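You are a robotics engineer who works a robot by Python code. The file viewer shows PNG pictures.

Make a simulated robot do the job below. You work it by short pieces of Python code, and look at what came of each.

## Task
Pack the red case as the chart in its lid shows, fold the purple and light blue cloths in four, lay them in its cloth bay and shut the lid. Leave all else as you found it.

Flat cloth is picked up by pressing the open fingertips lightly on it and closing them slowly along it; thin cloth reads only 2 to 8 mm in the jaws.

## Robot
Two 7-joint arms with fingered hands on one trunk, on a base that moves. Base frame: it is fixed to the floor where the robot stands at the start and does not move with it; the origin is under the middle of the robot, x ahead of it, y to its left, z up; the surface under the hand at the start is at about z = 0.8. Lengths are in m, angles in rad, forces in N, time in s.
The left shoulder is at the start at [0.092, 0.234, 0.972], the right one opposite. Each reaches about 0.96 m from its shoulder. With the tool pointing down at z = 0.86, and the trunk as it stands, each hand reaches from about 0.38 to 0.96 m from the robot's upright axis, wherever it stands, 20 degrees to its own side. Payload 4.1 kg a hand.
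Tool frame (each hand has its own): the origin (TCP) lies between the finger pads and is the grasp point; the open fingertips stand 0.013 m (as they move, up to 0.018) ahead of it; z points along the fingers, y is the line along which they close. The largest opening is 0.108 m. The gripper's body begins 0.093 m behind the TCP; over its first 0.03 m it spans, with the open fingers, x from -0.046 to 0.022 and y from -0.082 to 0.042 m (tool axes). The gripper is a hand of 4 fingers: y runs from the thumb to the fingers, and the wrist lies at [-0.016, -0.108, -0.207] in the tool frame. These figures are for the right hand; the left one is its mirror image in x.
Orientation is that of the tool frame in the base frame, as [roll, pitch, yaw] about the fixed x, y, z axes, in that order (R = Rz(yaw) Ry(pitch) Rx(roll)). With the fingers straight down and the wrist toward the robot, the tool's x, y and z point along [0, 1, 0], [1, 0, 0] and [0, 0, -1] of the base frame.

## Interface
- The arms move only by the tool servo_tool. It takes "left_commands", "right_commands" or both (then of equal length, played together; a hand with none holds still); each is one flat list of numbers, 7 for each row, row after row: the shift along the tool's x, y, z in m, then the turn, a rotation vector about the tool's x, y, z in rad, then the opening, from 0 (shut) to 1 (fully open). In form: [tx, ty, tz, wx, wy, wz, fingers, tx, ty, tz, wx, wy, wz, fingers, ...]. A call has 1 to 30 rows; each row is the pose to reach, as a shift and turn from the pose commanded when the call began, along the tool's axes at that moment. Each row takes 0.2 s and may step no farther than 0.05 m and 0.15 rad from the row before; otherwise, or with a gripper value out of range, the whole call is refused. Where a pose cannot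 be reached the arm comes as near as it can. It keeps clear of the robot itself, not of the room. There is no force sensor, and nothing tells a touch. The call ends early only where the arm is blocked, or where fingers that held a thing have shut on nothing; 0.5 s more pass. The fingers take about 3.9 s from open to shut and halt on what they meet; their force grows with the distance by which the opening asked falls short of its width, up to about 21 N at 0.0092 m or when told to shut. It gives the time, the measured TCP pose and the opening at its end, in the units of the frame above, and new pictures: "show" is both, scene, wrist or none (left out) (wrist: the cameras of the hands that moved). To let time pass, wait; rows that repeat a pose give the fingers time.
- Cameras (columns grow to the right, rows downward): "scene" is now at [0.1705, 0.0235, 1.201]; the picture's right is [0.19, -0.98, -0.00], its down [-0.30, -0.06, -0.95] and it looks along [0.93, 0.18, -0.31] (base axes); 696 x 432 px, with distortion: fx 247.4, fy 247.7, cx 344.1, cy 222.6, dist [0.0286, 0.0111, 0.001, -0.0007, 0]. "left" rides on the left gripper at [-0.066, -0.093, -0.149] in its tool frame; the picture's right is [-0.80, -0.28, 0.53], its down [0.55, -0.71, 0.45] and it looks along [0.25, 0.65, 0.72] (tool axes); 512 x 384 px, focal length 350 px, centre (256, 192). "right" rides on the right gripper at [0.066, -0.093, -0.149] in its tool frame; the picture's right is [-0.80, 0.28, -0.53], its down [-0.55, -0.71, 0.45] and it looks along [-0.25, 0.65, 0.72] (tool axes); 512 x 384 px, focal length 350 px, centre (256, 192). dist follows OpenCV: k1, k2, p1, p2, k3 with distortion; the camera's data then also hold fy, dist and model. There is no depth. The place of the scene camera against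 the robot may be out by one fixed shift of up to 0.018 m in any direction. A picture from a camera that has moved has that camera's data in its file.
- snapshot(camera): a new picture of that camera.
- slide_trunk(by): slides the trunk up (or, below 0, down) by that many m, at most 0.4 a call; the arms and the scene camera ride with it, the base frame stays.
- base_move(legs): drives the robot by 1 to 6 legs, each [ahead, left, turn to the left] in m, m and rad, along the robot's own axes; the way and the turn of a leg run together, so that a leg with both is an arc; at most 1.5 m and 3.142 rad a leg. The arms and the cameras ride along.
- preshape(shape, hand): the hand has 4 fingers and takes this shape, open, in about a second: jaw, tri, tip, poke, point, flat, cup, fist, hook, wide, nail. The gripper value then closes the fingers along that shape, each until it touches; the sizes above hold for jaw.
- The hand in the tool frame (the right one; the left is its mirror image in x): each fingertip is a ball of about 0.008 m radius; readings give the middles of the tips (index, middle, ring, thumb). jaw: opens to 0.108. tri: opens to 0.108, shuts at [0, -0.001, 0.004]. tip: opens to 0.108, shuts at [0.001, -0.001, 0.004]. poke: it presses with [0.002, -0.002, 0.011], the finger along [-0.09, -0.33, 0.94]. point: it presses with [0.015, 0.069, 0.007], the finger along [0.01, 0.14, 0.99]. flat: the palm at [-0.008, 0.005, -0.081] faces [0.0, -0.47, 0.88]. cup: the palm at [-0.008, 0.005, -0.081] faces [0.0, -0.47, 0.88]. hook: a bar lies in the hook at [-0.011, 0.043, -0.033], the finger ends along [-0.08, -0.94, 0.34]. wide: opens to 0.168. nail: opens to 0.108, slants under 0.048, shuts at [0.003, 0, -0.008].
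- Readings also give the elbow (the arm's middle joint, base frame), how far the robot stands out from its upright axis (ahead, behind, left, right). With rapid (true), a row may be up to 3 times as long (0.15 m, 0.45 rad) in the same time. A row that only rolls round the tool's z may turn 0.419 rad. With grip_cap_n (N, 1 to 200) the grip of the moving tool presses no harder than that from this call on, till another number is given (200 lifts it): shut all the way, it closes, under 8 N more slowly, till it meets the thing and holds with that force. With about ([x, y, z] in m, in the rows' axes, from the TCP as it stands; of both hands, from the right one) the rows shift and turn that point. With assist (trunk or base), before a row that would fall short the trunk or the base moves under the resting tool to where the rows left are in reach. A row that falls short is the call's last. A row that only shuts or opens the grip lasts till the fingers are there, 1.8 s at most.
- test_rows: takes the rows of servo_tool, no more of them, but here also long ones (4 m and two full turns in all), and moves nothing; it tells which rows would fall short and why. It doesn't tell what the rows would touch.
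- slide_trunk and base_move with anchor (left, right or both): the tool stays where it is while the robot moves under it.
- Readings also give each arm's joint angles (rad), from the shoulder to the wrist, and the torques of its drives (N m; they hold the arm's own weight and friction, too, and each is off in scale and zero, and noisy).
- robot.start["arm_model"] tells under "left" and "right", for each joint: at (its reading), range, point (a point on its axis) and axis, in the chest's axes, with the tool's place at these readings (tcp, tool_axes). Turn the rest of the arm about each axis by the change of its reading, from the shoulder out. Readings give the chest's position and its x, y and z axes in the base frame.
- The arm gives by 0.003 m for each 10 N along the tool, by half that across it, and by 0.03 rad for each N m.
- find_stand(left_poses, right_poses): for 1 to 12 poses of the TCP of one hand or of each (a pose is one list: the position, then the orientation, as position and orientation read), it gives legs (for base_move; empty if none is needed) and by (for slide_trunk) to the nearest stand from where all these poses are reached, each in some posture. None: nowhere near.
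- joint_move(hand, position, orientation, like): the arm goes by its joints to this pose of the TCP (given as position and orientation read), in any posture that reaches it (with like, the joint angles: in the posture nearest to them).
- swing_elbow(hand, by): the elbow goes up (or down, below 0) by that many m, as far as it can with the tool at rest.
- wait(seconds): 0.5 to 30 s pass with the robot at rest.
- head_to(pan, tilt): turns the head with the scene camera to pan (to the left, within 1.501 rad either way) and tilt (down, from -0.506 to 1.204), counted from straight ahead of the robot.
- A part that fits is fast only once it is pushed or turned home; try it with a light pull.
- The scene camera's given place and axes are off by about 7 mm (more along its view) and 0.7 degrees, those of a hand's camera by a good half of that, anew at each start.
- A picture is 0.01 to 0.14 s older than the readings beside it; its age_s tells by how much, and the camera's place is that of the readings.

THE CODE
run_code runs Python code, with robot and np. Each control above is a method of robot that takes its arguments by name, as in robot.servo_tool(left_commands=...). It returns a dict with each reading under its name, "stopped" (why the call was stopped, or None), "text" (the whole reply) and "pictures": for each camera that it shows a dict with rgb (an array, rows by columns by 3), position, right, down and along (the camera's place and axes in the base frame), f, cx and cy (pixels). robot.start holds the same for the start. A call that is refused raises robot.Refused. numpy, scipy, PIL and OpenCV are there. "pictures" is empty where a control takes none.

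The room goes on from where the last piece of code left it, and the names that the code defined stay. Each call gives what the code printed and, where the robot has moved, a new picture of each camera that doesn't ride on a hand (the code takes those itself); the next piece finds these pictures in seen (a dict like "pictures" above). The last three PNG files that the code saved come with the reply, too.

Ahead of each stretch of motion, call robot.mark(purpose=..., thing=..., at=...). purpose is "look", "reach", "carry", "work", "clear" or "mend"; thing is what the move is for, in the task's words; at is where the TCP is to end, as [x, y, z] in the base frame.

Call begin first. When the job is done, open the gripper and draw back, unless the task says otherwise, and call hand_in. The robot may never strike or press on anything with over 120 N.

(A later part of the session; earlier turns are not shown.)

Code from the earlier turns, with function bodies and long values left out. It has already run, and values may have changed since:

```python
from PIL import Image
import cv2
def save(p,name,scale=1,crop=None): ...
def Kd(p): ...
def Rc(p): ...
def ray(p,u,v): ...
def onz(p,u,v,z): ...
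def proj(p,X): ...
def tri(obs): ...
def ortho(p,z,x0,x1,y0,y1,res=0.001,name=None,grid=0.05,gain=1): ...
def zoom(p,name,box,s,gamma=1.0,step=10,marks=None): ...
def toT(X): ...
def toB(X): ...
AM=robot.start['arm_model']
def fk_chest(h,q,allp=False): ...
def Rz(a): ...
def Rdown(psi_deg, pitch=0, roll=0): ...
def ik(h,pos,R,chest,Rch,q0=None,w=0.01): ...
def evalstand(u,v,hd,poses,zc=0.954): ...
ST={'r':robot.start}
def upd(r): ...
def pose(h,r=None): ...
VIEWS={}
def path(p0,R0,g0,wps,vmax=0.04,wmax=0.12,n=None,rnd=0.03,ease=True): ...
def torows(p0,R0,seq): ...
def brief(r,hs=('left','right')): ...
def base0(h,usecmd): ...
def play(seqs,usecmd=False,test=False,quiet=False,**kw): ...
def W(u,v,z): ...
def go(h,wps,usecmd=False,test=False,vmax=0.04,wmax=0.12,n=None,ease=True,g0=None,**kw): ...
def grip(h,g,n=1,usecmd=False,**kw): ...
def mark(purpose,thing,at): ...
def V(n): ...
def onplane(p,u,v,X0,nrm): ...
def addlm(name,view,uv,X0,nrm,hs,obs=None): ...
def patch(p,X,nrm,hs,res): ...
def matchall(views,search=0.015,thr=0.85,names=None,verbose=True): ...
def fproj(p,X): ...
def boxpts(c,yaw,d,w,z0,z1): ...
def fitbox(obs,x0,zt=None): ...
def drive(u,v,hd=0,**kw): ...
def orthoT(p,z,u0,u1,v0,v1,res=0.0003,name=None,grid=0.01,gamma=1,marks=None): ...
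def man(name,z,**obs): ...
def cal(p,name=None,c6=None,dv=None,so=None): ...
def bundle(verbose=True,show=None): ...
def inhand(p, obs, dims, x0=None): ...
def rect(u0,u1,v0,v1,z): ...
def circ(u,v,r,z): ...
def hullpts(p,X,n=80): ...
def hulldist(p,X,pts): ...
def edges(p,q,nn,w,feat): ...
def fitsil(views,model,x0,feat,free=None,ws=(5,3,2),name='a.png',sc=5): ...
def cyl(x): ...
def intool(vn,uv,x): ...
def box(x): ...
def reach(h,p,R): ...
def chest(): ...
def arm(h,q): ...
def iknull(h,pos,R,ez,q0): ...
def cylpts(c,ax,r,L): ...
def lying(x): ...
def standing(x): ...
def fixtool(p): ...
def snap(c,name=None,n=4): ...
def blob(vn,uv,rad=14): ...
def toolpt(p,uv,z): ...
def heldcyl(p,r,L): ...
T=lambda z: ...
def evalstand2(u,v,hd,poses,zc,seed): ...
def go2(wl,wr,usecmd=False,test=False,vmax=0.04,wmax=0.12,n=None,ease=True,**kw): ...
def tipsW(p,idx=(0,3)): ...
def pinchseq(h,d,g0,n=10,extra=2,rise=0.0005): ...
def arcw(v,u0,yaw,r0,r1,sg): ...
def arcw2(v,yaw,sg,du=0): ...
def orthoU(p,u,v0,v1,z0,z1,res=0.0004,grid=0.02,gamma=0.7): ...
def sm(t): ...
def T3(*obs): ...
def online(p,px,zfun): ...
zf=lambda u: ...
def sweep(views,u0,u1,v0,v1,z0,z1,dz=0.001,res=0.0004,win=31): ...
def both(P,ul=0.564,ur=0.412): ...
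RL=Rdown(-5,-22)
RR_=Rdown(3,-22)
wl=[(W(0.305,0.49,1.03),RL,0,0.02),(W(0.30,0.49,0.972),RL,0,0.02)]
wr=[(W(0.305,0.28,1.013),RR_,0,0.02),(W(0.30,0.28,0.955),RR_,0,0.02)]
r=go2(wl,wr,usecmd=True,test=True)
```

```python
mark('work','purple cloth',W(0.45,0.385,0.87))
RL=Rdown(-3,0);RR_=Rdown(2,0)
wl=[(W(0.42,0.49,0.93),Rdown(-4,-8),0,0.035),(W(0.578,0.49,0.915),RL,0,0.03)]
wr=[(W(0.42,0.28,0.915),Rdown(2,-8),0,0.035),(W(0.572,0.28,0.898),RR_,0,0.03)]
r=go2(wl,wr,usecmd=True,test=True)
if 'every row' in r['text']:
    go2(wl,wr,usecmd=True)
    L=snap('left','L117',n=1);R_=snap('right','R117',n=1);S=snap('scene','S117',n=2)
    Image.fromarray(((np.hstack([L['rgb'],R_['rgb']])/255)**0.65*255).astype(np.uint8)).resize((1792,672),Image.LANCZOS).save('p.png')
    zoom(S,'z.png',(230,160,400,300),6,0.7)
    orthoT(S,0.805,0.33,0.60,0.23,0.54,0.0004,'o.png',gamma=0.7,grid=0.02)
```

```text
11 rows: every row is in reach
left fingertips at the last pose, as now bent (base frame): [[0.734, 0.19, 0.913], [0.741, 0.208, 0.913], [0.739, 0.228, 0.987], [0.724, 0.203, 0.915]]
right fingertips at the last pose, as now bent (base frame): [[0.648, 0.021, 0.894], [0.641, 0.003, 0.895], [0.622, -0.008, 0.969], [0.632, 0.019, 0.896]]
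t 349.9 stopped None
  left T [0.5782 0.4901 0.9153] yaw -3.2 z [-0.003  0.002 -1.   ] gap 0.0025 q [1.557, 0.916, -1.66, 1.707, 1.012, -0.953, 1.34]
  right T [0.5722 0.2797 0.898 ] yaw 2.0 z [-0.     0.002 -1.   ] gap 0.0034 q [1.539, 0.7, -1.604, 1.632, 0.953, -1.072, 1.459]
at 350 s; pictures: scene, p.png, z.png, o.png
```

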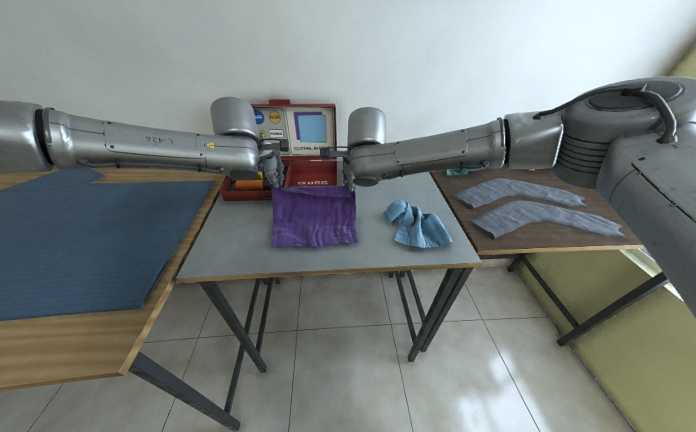

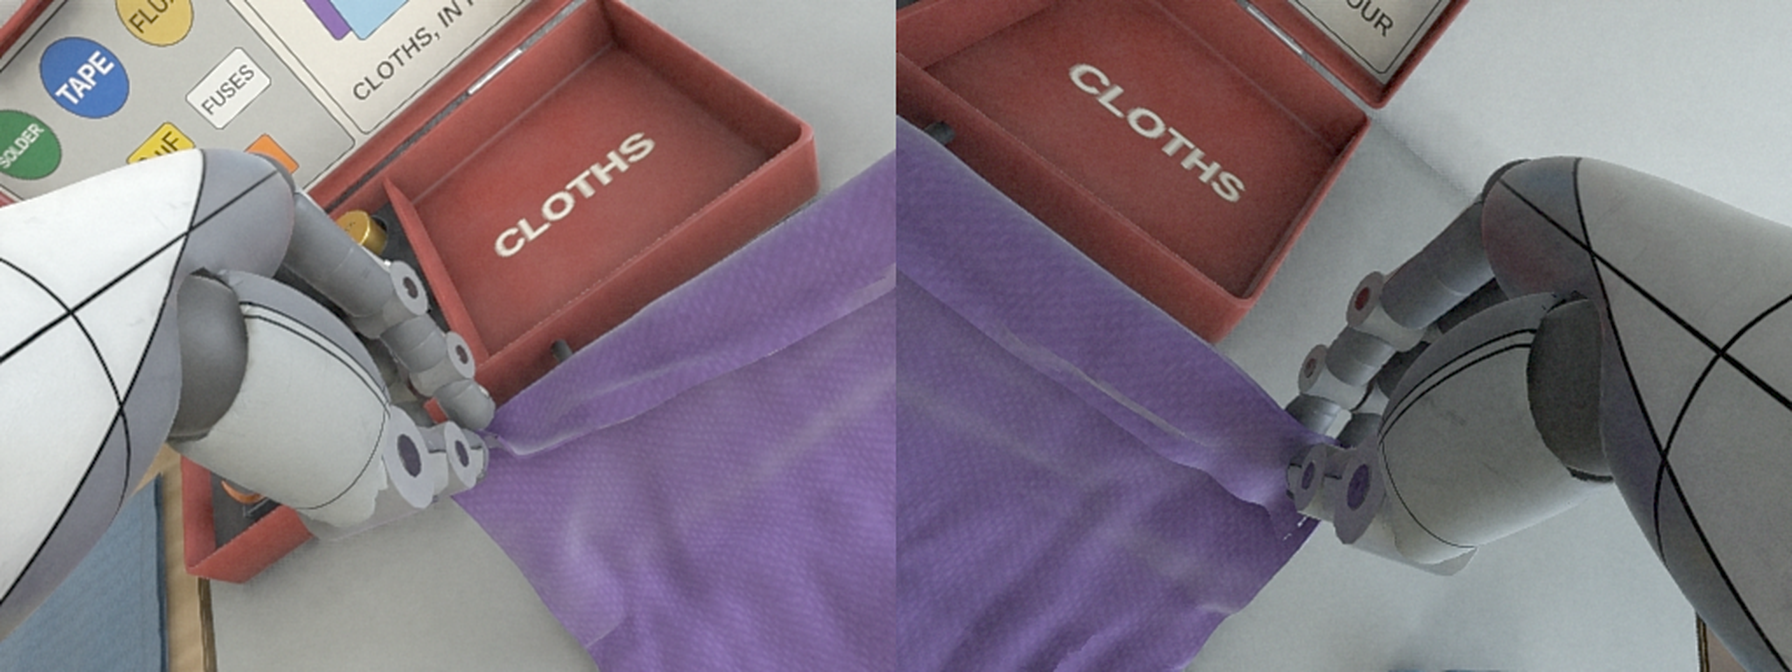

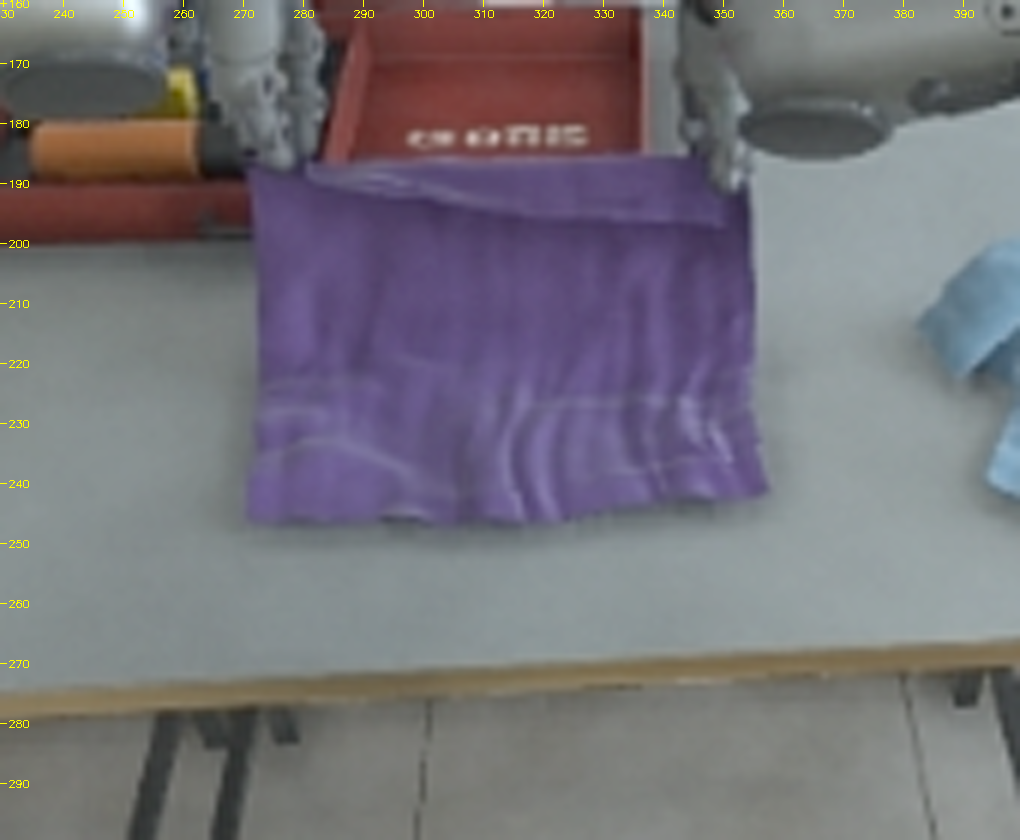

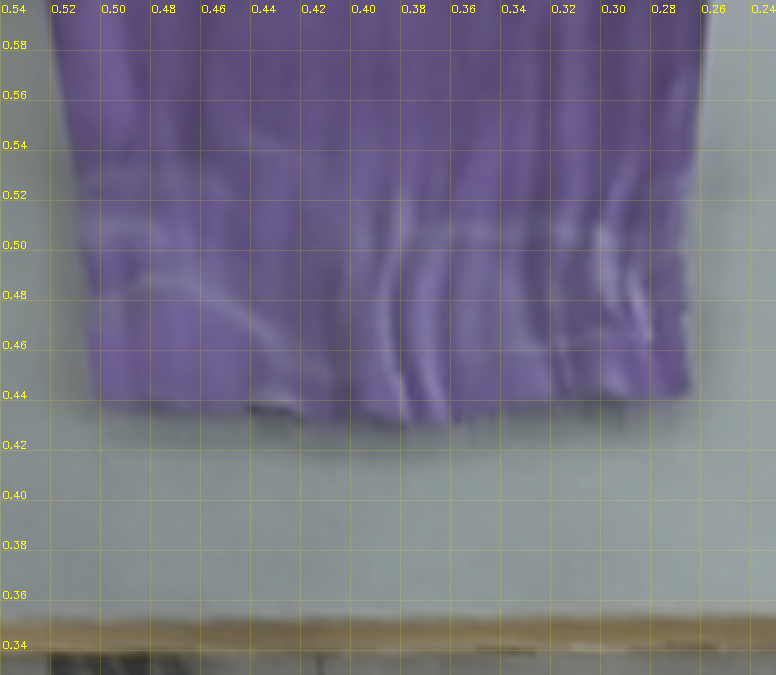

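```python
wl=[(W(0.545,0.49,0.903),RL,0,0.025),(W(0.495,0.49,0.874),RL,0,0.025),(W(0.452,0.49,0.832),RL,0,0.022)]
wr=[(W(0.548,0.28,0.887),RR_,0,0.025),(W(0.508,0.28,0.868),RR_,0,0.025),(W(0.468,0.28,0.845),RR_,0,0.022)]
go2(wl,wr,usecmd=True)
L=snap('left','L118',n=1);R_=snap('right','R118',n=1);S=snap('scene','S118',n=2)
Image.fromarray(((np.hstack([L['rgb'],R_['rgb']])/255)**0.65*255).astype(np.uint8)).resize((1792,672),Image.LANCZOS).save('p.png')
zoom(S,'z.png',(230,160,400,300),6,0.7)
ims=[orthoT(p,0.806,0.39,0.60,0.24,0.53,0.0005,gamma=0.6,grid=0.02) for p in (S,L,R_)]
Image.fromarray(np.hstack(ims)).save('o.png')
```

```text
t 352.4 stopped None
  left T [0.4517 0.4896 0.8324] yaw -3.2 z [-0.002  0.    -1.   ] gap 0.0019 q [1.37, 1.019, -1.703, 2.096, 0.63, -1.086, 1.681]
  right T [0.468  0.2801 0.8448] yaw 2.0 z [ 0.002  0.002 -1.   ] gap 0.0034 q [1.438, 0.773, -1.655, 1.974, 0.719, -1.204, 1.735]
at 352 s; pictures: scene, p.png, z.png, o.png
```

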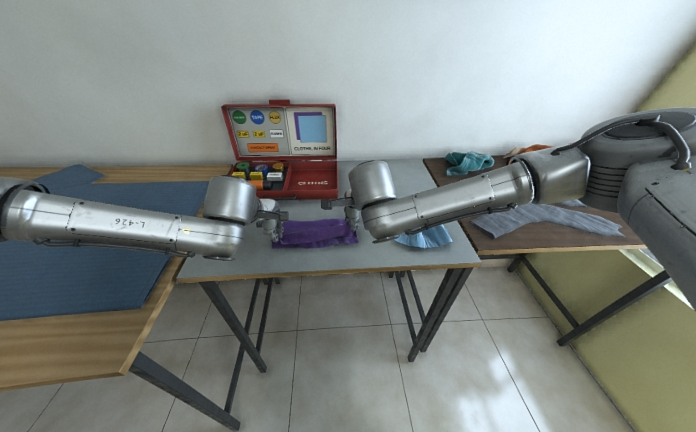

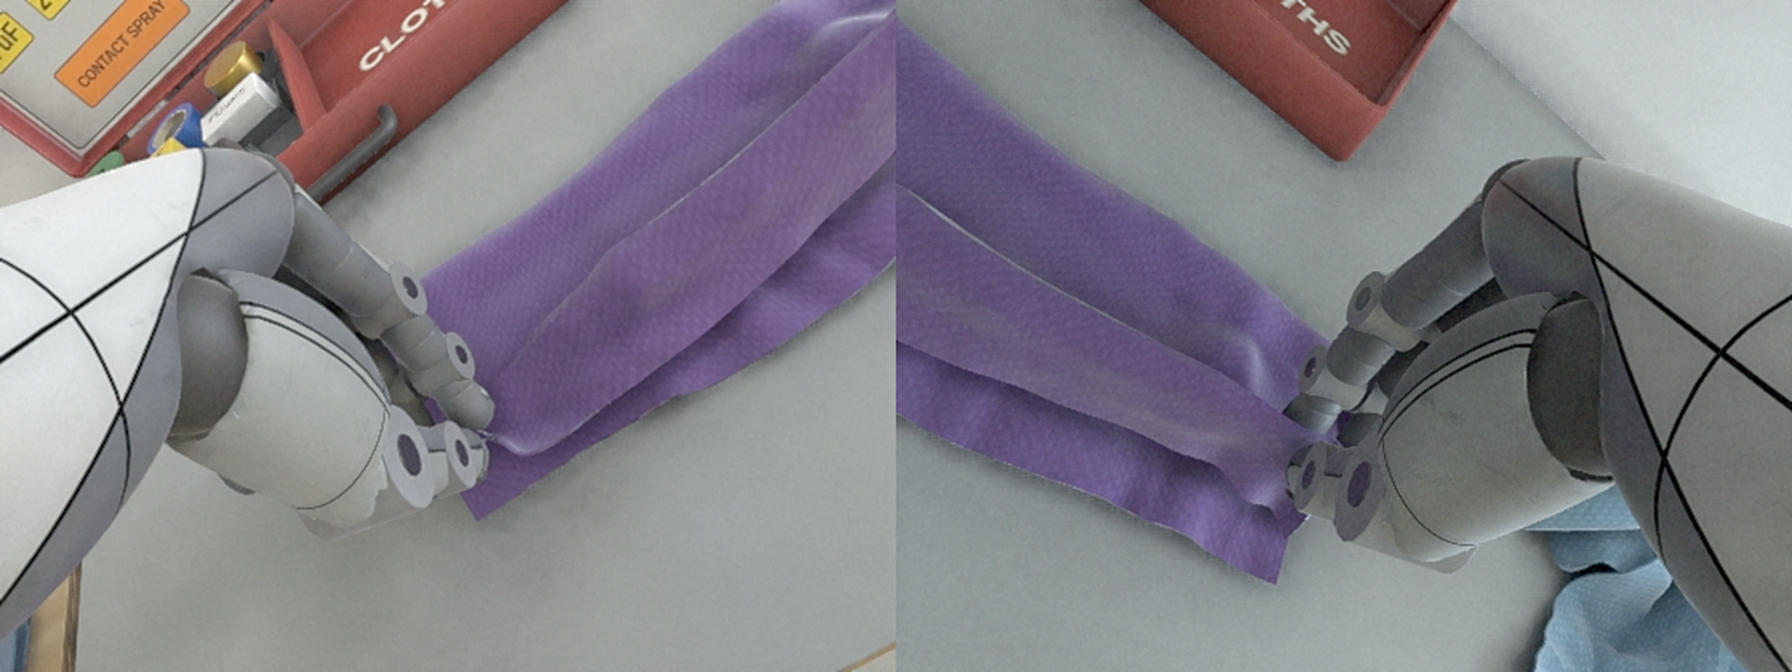

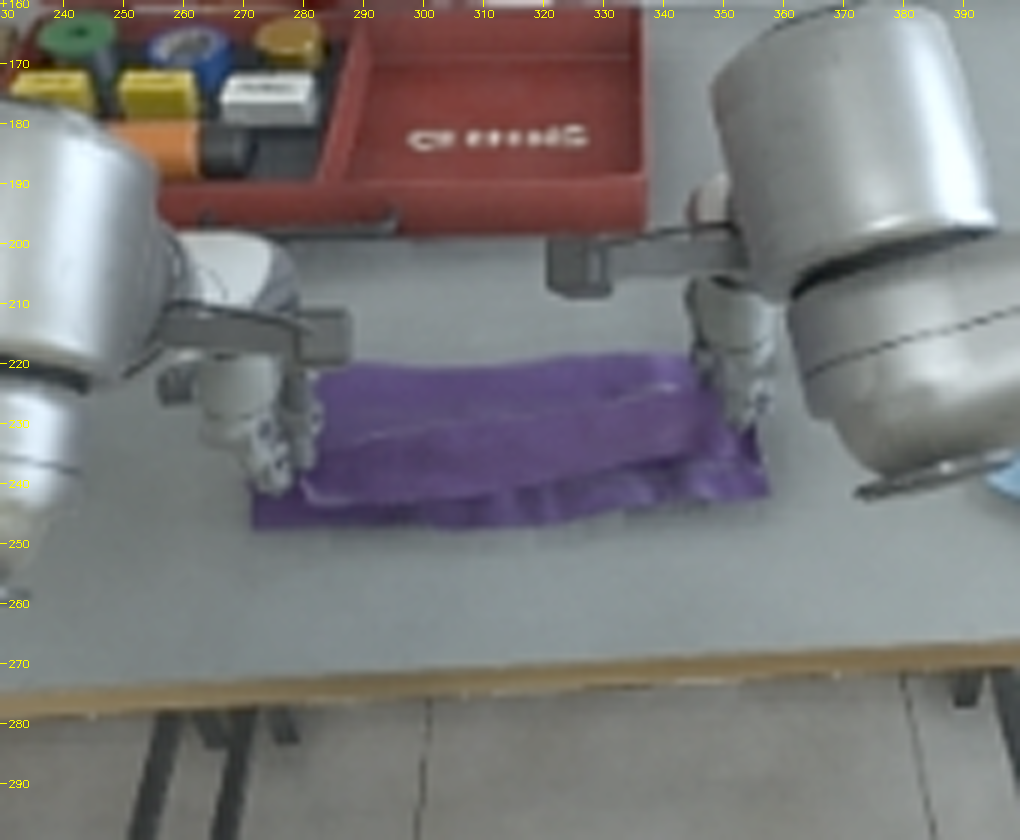

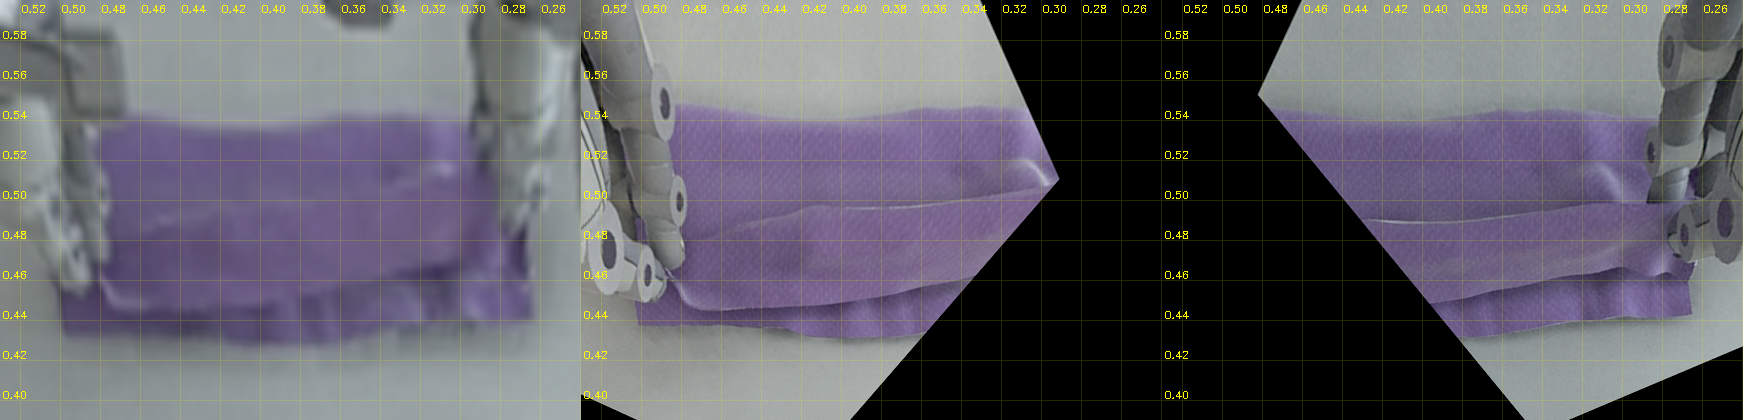

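```python
go2([(W(0.447,0.49,0.8195),RL,0,0.006)],[(W(0.471,0.279,0.828),RR_,0,0.009),(W(0.472,0.279,0.8165),RR_,0,0.006)],usecmd=True)
n=6
sl=[(W(0.447-0.016*k/n,0.49+0.002*k/n,0.8195),RL,0.05*k) for k in range(1,n+1)]
sr=[(W(0.472-0.016*k/n,0.279,0.8165),RR_,0.05*k) for k in range(1,n+1)]
sl+=path(sl[-1][0],RL,0.3,[(W(0.428,0.495,0.84),RL,0.32,0.012),(W(0.43,0.50,0.88),RL,0.4,0.025)])
sr+=path(sr[-1][0],RR_,0.3,[(W(0.454,0.278,0.84),RR_,0.32,0.012),(W(0.445,0.275,0.88),RR_,0.4,0.025)])
play({'left':sl,'right':sr},usecmd=True)
L=snap('left','L119',n=3);R_=snap('right','R119',n=3);S=snap('scene','S119',n=4)
Image.fromarray(((np.hstack([L['rgb'],R_['rgb']])/255)**0.65*255).astype(np.uint8)).resize((1792,672),Image.LANCZOS).save('p.png')
zoom(S,'z.png',(250,195,380,270),9,0.7)
ims=[orthoT(p,0.808,0.40,0.57,0.24,0.53,0.0003,gamma=0.6,grid=0.02) for p in (L,R_)]
Image.fromarray(np.vstack(ims)).save('o.png')
```

```text
t 354.1 stopped None
  left T [0.4465 0.4898 0.8203] yaw -3.2 z [-0.001  0.002 -1.   ] gap 0.0012 q [1.342, 1.012, -1.707, 2.096, 0.595, -1.089, 1.695]
  right T [0.4724 0.2791 0.8172] yaw 2.0 z [ 0.004  0.002 -1.   ] gap 0.0037 q [1.389, 0.749, -1.667, 1.929, 0.667, -1.18, 1.737]
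t 357.0 stopped None
  left T [0.4297 0.4997 0.8794] yaw -3.2 z [-0.002  0.    -1.   ] gap 0.0437 q [1.449, 1.108, -1.689, 2.218, 0.71, -1.127, 1.67]
  right T [0.4443 0.2748 0.8798] yaw 2.0 z [ 0.002  0.002 -1.   ] gap 0.0425 q [1.485, 0.831, -1.632, 2.091, 0.768, -1.262, 1.756]
at 357 s; pictures: scene, p.png, z.png, o.png
```

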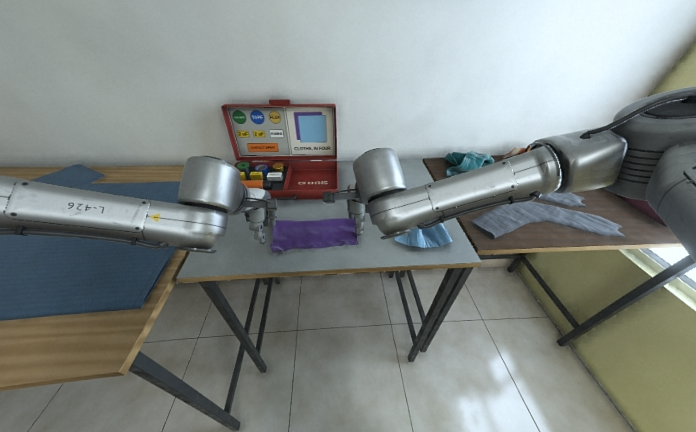

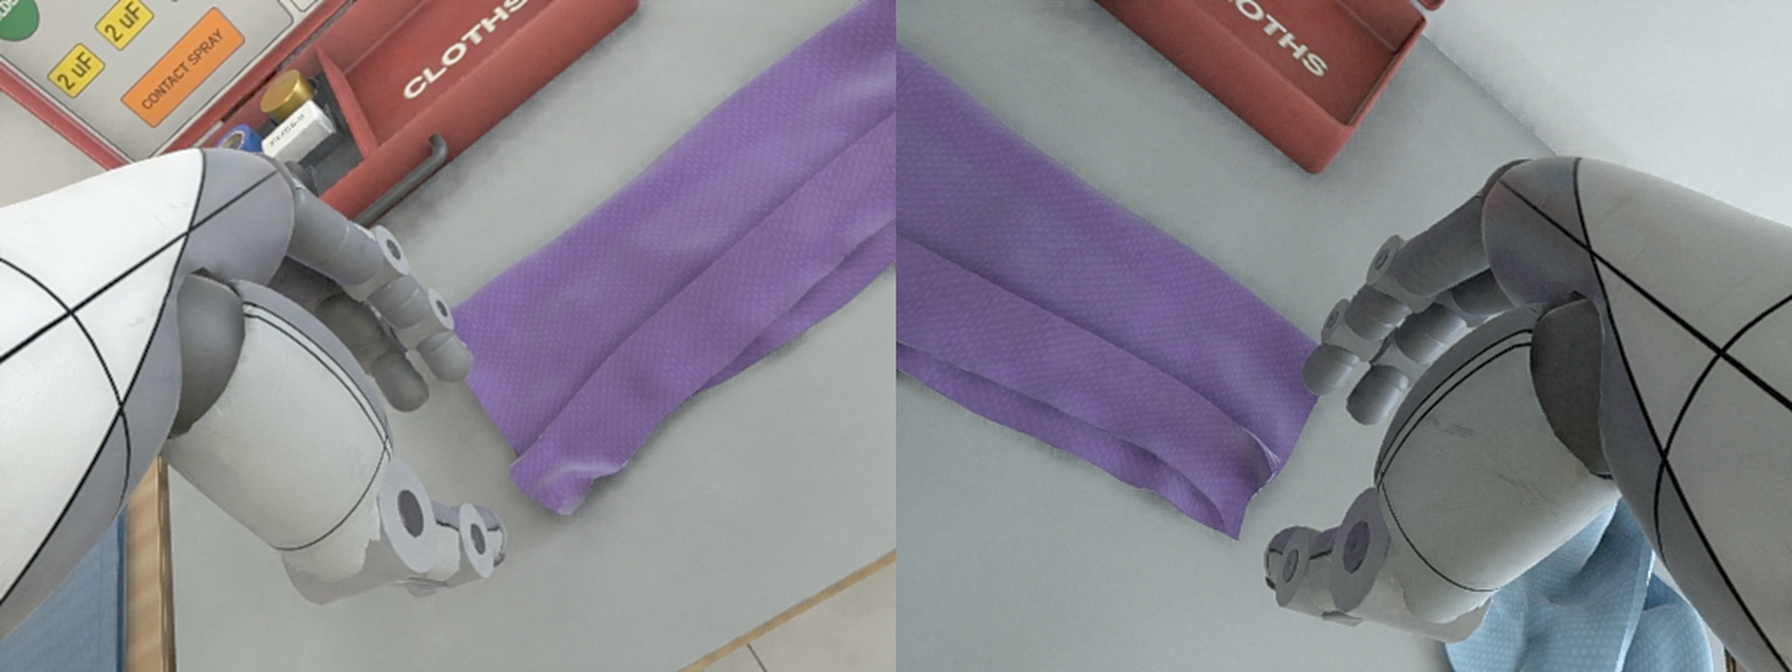

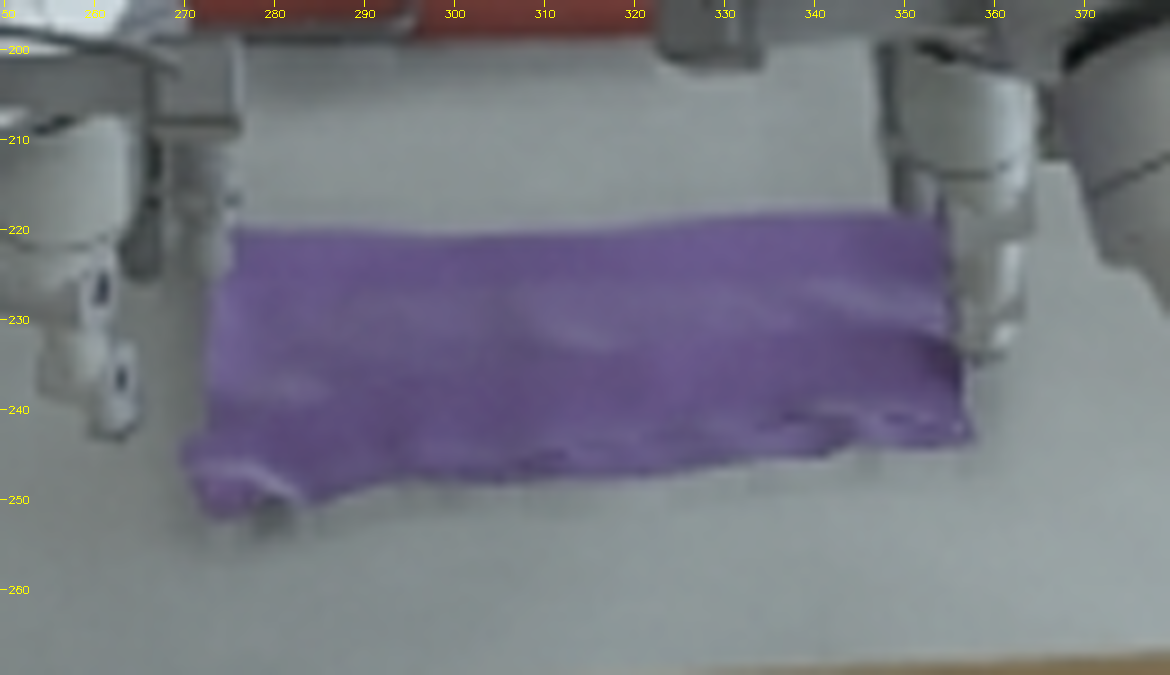

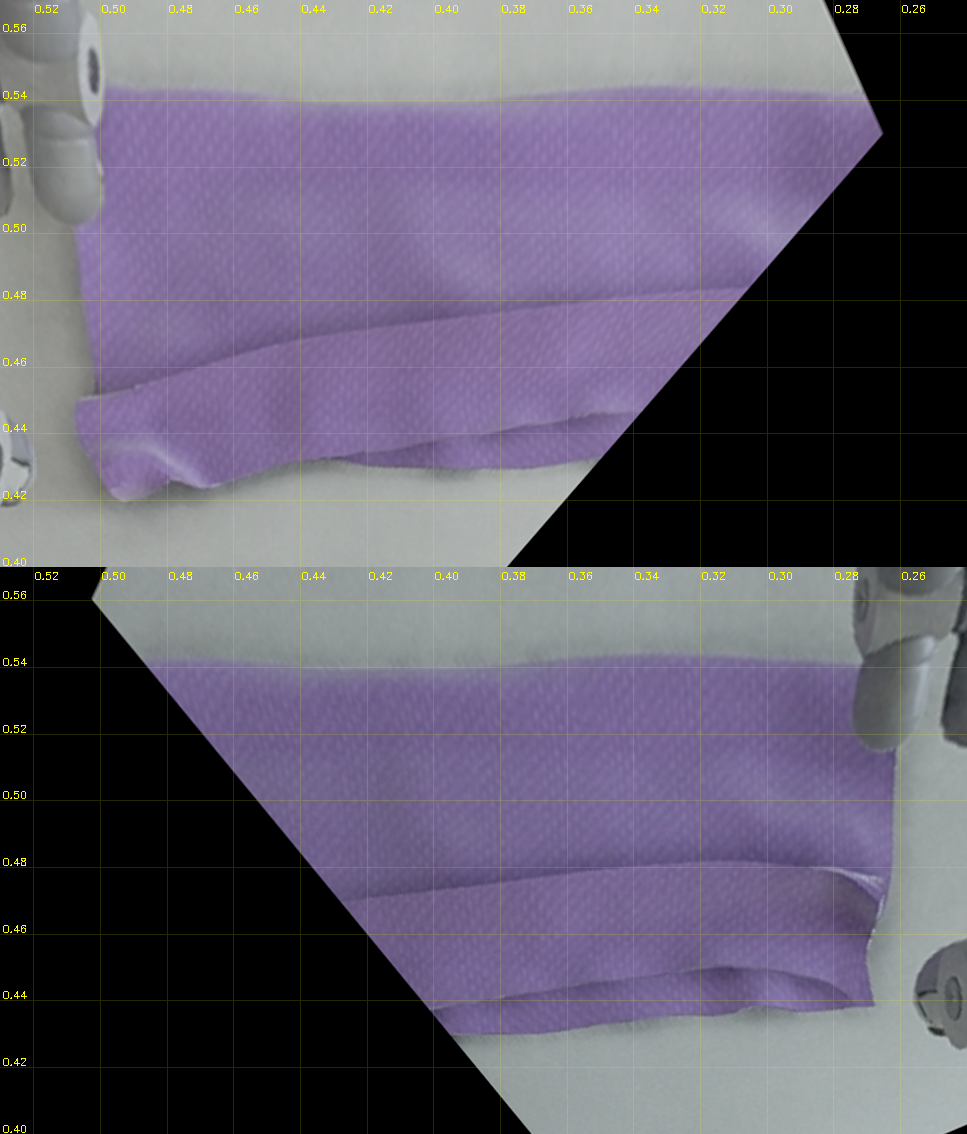

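```python
import inspect
s=snap('scene','S120'); l=snap('left','L120'); r=snap('right','R120')
```

```text
at 357 s; pictures: none, as the robot has not moved
```

```python
Image.fromarray(cv2.resize(s['rgb'],None,fx=2,fy=2,interpolation=cv2.INTER_CUBIC)).save('s.png')
Image.fromarray(np.hstack([cv2.resize(x['rgb'],None,fx=1.5,fy=1.5,interpolation=cv2.INTER_CUBIC) for x in (l,r)])).save('lr.png')
orthoT(s,0.805,0.33,0.88,-0.06,0.72,res=0.0007,name='o.png',grid=0.05,gamma=0.8)
brief(ST['r'])
```

```text
t 357.0 stopped None
  left T [0.4297 0.4997 0.8794] yaw -3.2 z [-0.002  0.    -1.   ] gap 0.0437 q [1.449, 1.108, -1.689, 2.218, 0.71, -1.127, 1.67]
  right T [0.4443 0.2748 0.8798] yaw 2.0 z [ 0.002  0.002 -1.   ] gap 0.0425 q [1.485, 0.831, -1.632, 2.091, 0.768, -1.262, 1.756]
at 357 s; pictures: s.png, lr.png, o.png
```

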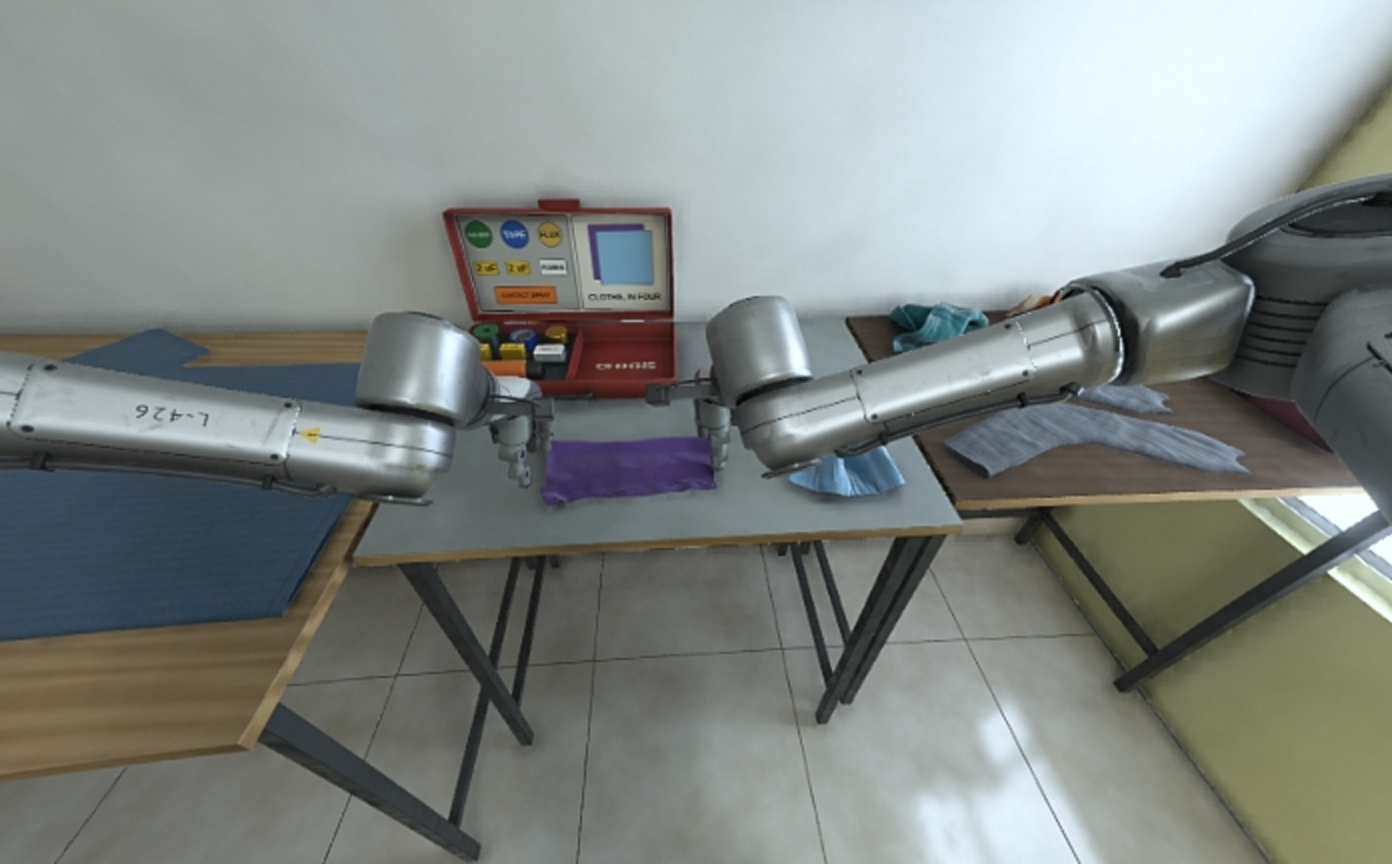

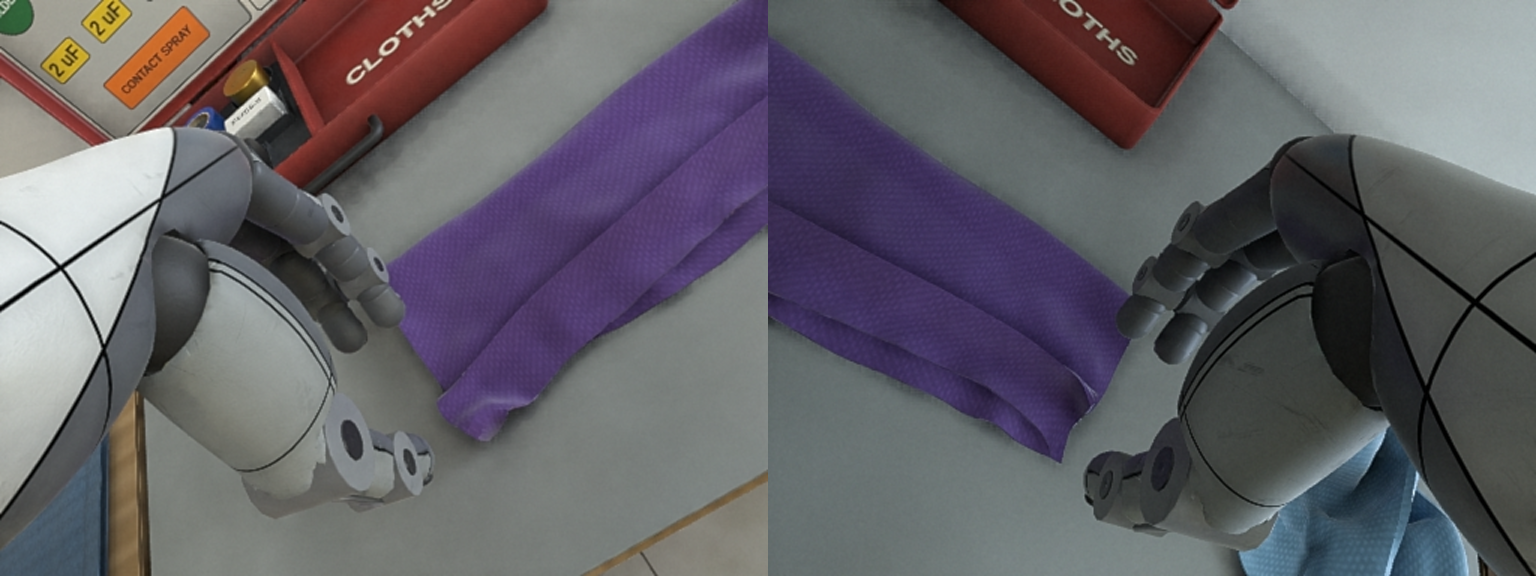

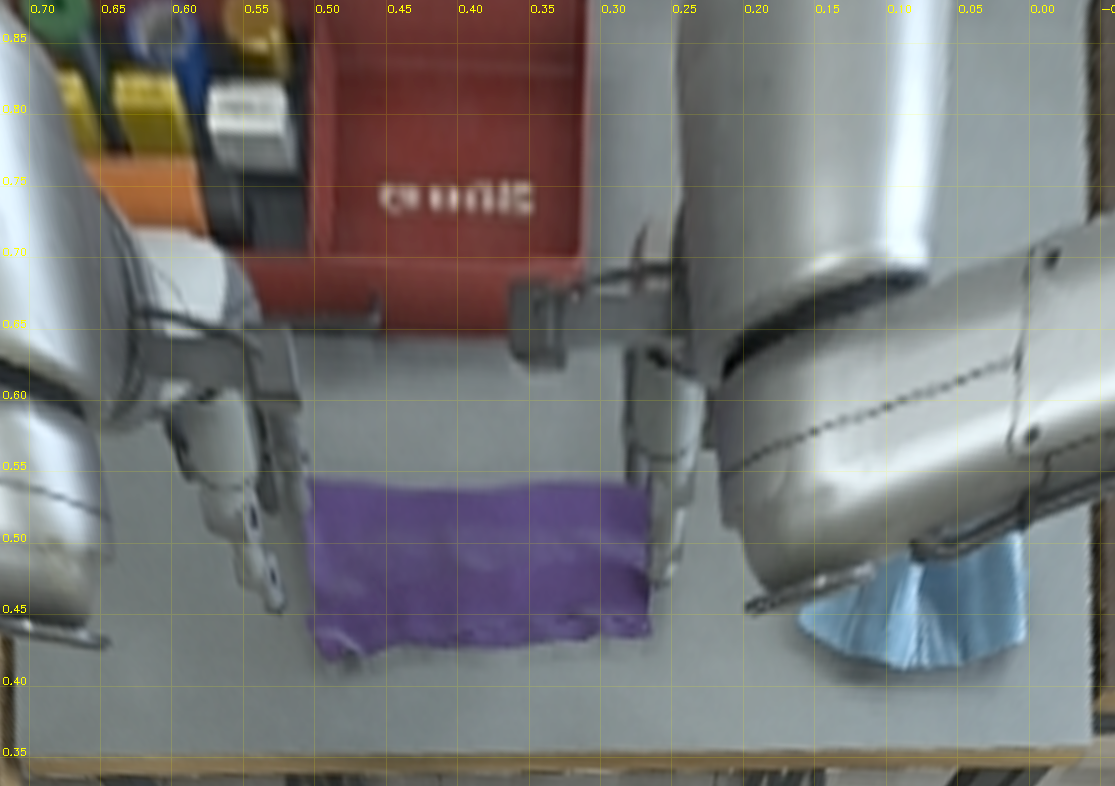

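```python
a=orthoT(l,0.806,0.39,0.58,0.33,0.55,res=0.0003,grid=0.01,gamma=0.7)
b=orthoT(r,0.806,0.39,0.58,0.23,0.45,res=0.0003,grid=0.01,gamma=0.7)
Image.fromarray(np.hstack([a,b])).save('o.png')
print([ (k,VIEWS[k].keys()) for k in list(VIEWS)[-1:]])
print([k for k in VIEWS][-40:])
print(ST['r'].keys())
print(ST['r']['text'])
```

```text
[('R120', dict_keys(['position', 'right', 'down', 'along', 'f', 'cx', 'cy', 'age_s', 'rgb', 'cam', 'tips', 'tR', 'tp']))]
['R104', 'S104', 'L105', 'R105', 'L106', 'R106', 'L107', 'R107', 'L108', 'R108', 'S108', 'L109', 'R109', 'S109', 'L110', 'S110', 'L111', 'L112', 'L113', 'S113', 'L114', 'R114', 'L115', 'R115', 'S115', 'L116', 'R116', 'S116', 'L117', 'R117', 'S117', 'L118', 'R118', 'S118', 'L119', 'R119', 'S119', 'S120', 'L120', 'R120']
dict_keys(['stopped', 'text', 'time_s', 'left_position', 'left_orientation', 'left_finger_gap', 'left_shape', 'left_fingertips', 'left_joint angles', 'left_joint torques', 'left_elbow', 'right_position', 'right_orientation', 'right_finger_gap', 'right_shape', 'right_fingertips', 'right_joint angles', 'right_joint torques', 'right_elbow', "left joints allow a turn about the tool's z of", "right joints allow a turn about the tool's z of", 'trunk travel left (down, up)', 'robot x, y, heading', 'stands out', 'chest position', 'chest axes', 'head pan, tilt', 'pictures'])
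time_s: 357.0
left_position: [0.5997, 0.2734, 0.8794]
left_orientation: [-3.14, 0.0, 1.082]
left_finger_gap: 0.0437
left_shape: tri
left_fingertips: [[-0.0104, 0.0288, 0.0045], [0.0101, 0.03, 0.0036], [0.0269, -0.008, -0.0594], [0.0027, -0.0298, 0.003]]
left_joint angles: [1.449, 1.108, -1.689, 2.218, 0.71, -1.127, 1.67]
left_joint torques: [21.08, 6.83, 10.89, 1.98, -1.5, -0.23, 0.02]
left_elbow: [0.519, 0.668, 1.186]
right_position: [0.5186, 0.0631, 0.8798]
right_orientation: [3.14, -0.002, 1.173]
right_finger_gap: 0.0425
right_shape: tri
right_fingertips: [[0.0087, 0.0294, 0.0043], [-0.0098, 0.0291, 0.0039], [-0.0271, -0.0072, -0.0598], [-0.0024, -0.0305, 0.0031]]
right_joint angles: [1.485, 0.831, -1.632, 2.091, 0.768, -1.262, 1.756]
right_joint torques: [23.25, 5.69, 8.85, -0.46, -1.38, -0.2, 0.16]
right_elbow: [0.194, -0.164, 1.168]
left joints allow a turn about the tool's z of: [0.873, -1.571]
right joints allow a turn about the tool's z of: [1.571, -1.047]
trunk travel left (down, up): [-0.636, 0.304]
robot x, y, heading: [-0.0318, 0.3882, -0.439]
stands out: [0.7, 0.29, 0.57, 0.48]
chest position: [-0.0247, 0.3834, 1.129]
chest axes: [[0.905, -0.4253, -0.0045], [0.4253, 0.9051, -0.0005], [0.0043, -0.0015, 1.0]]
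head pan, tilt: [-0.049, 0.749]
at 357 s; pictures: o.png
```

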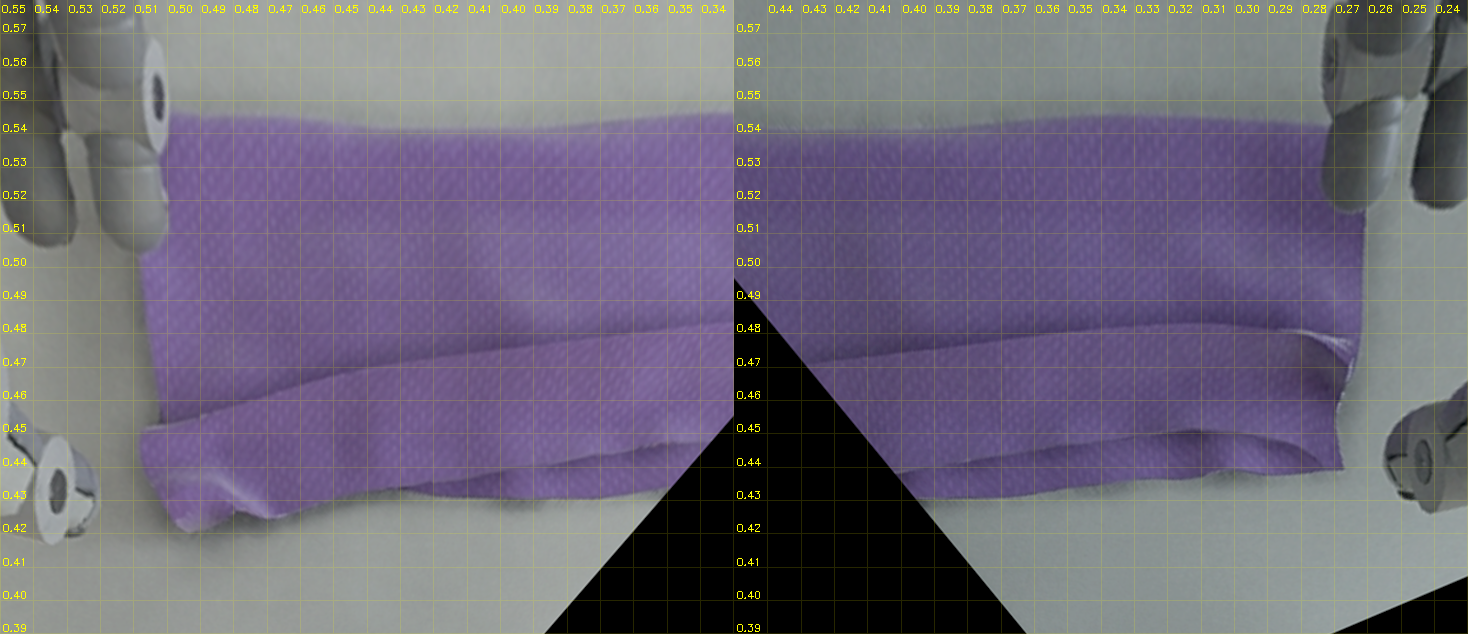

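```python
def ontoolx(p,u,v,x):
    d=ray(p,u,v); o=p['position']
    if isinstance(d,tuple): d=d[1]
    dl=p['tR'].T@d; ol=p['tR'].T@(o-p['tp'])
    t=(x-ol[0])/dl[0]; return (ol+t*dl).round(4)
for uv in [(233,293),(273,307),(287,310),(222,141),(252,177)]:
    print(uv,ontoolx(l,*uv,-0.008), ontoolx(l,*uv,-0.02))
zoom(V('L117'),'a.png',(100,80,400,370),3,gamma=0.7,step=20)
```

```text
(233, 293) [-0.008  -0.0422 -0.0491] [-0.02   -0.0543 -0.0706]
(273, 307) [-0.008  -0.0408 -0.0196] [-0.02   -0.0532 -0.0473]
(287, 310) [-0.008  -0.0391 -0.0058] [-0.02   -0.0519 -0.0364]
(222, 141) [-0.008   0.0811 -0.0098] [-0.02    0.0427 -0.0396]
(252, 177) [-0.008   0.0668  0.0198] [-0.02    0.0315 -0.0163]
at 357 s; pictures: a.png
```

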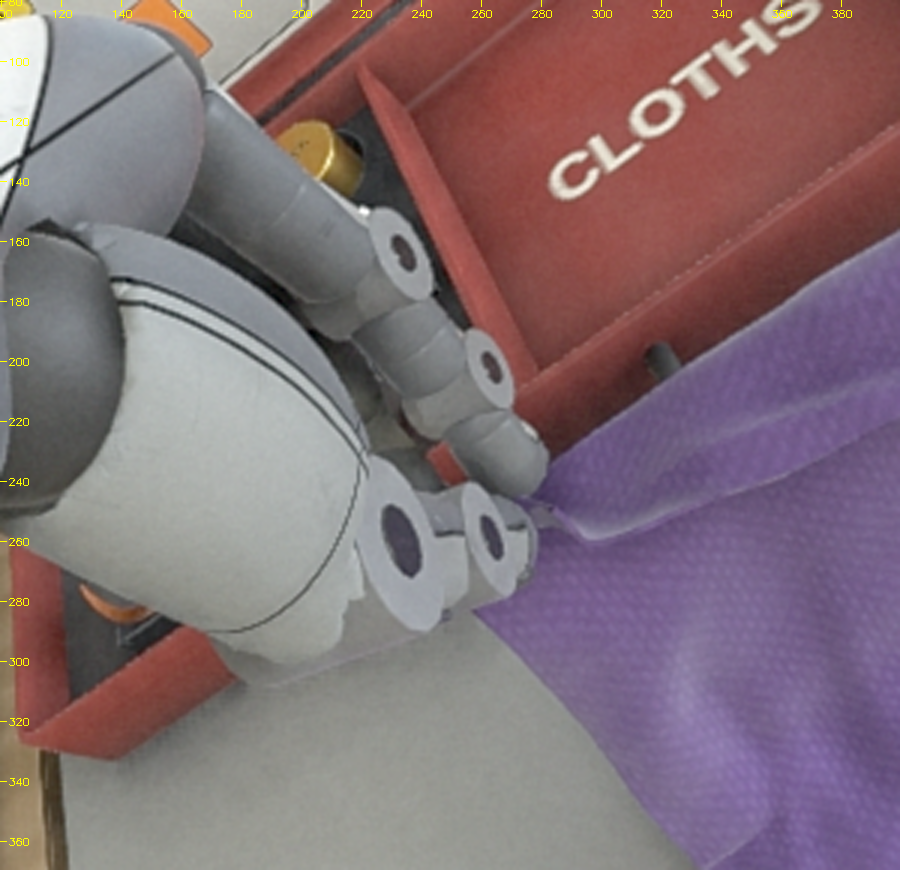

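```python
seed={h:np.array(ST['r'][h+'_joint angles']) for h in('left','right')}
poses=[('pre','left',(0.487,0.386,0.87),Rdown(-90)),('P1','left',(0.487,0.386,0.8135),Rdown(-90)),('up','left',(0.50,0.38,0.94),Rdown(-90)),('P2','left',(0.62,0.28,0.95),Rdown(-90)),('P3','left',(0.74,0.28,0.915),Rdown(-90)),('P4','left',(0.74,0.39,0.85),Rdown(-90,25)),('P5','left',(0.74,0.435,0.826),Rdown(-90,25)),
('R','right',(0.56,0.02,0.98),Rdown(20))]
for st in [(-0.19,0.339),(-0.01,0.32)]:
    print(st);evalstand2(*st,0,poses if st[0]>-0.1 else poses[:2]+[('R','right',(0.38,0.04,0.98),Rdown(20))],1.128,seed)
print(AM['left']['range'])
go2([(W(0.47,0.44,0.885),Rdown(-45),0.5),(W(0.487,0.386,0.87),Rdown(-90,0.3),0.52)],[(W(0.42,0.16,0.95),Rdown(10),0.4),(W(0.38,0.04,0.98),Rdown(20),0.4)],test=True)
```

```text
(-0.19, 0.339)
  pre left [ 1.2   0.68 -1.    1.5   1.71 -1.17 -0.64] 0.000 0.000 elbow [0.24 0.72 1.06] wrist [0.5  0.49 1.08]
  P1 left [ 1.14  0.64 -1.04  1.45  1.68 -1.1  -0.7 ] 0.000 0.000 elbow [0.24 0.71 1.04] wrist [0.5  0.49 1.02]
  R right [ 1.53  1.59 -1.61  2.32  1.15 -0.81  0.93] 0.000 0.000 elbow [ 0.03 -0.24  1.25] wrist [ 0.28 -0.01  1.19]
(-0.01, 0.32)
  pre left [ 1.31  1.05 -1.39  2.23  1.56 -0.75 -0.17] 0.000 0.000 elbow [0.37 0.8  1.15] wrist [0.5  0.49 1.08]
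  P1 left [ 1.32  1.01 -1.58  2.19  1.45 -0.6  -0.16] 0.000 0.000 elbow [0.38 0.79 1.14] wrist [0.5  0.49 1.02]
  up left [ 1.31  1.04 -1.16  2.2   1.71 -0.94 -0.18] 0.000 0.000 elbow [0.37 0.8  1.15] wrist [0.52 0.49 1.15]
  P2 left [ 1.35  0.63 -1.03  1.65  1.69 -1.14 -0.35] 0.000 0.000 elbow [0.44 0.67 1.11] wrist [0.64 0.39 1.16]
  P3 left [ 1.39  0.34 -0.89  0.94  1.68 -1.31 -0.81] 0.000 0.000 elbow [0.46 0.56 1.1 ] wrist [0.76 0.39 1.12]
  P4 left [ 1.44  0.59 -2.12  0.79  0.39  1.1   1.11] 0.000 0.000 elbow [0.45 0.65 1.11] wrist [0.76 0.58 0.99]
  P5 left [ 1.38  0.6  -2.16  0.7   0.41  1.19  1.06] 0.000 0.000 elbow [0.44 0.66 1.09] wrist [0.76 0.62 0.97]
  R right [ 1.53  1.59 -1.61  2.32  1.15 -0.81  0.93] 0.000 0.000 elbow [ 0.21 -0.26  1.25] wrist [ 0.46 -0.03  1.19]
[[-1.15192, 2.96706], [-0.40143, 2.56563], [-2.56563, 2.56563], [0.03491, 2.51327], [-2.86234, 2.86234], [-2.00713, 2.00713], [-3.00197, 3.00197]]
15 rows: every row is in reach
left fingertips at the last pose, as now bent (base frame): [[0.584, 0.124, 0.867], [0.602, 0.116, 0.867], [0.633, 0.143, 0.931], [0.619, 0.173, 0.868]]
right fingertips at the last pose, as now bent (base frame): [[0.392, -0.116, 0.976], [0.391, -0.135, 0.976], [0.353, -0.149, 1.04], [0.333, -0.122, 0.977]]
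at 357 s; pictures: scene
```

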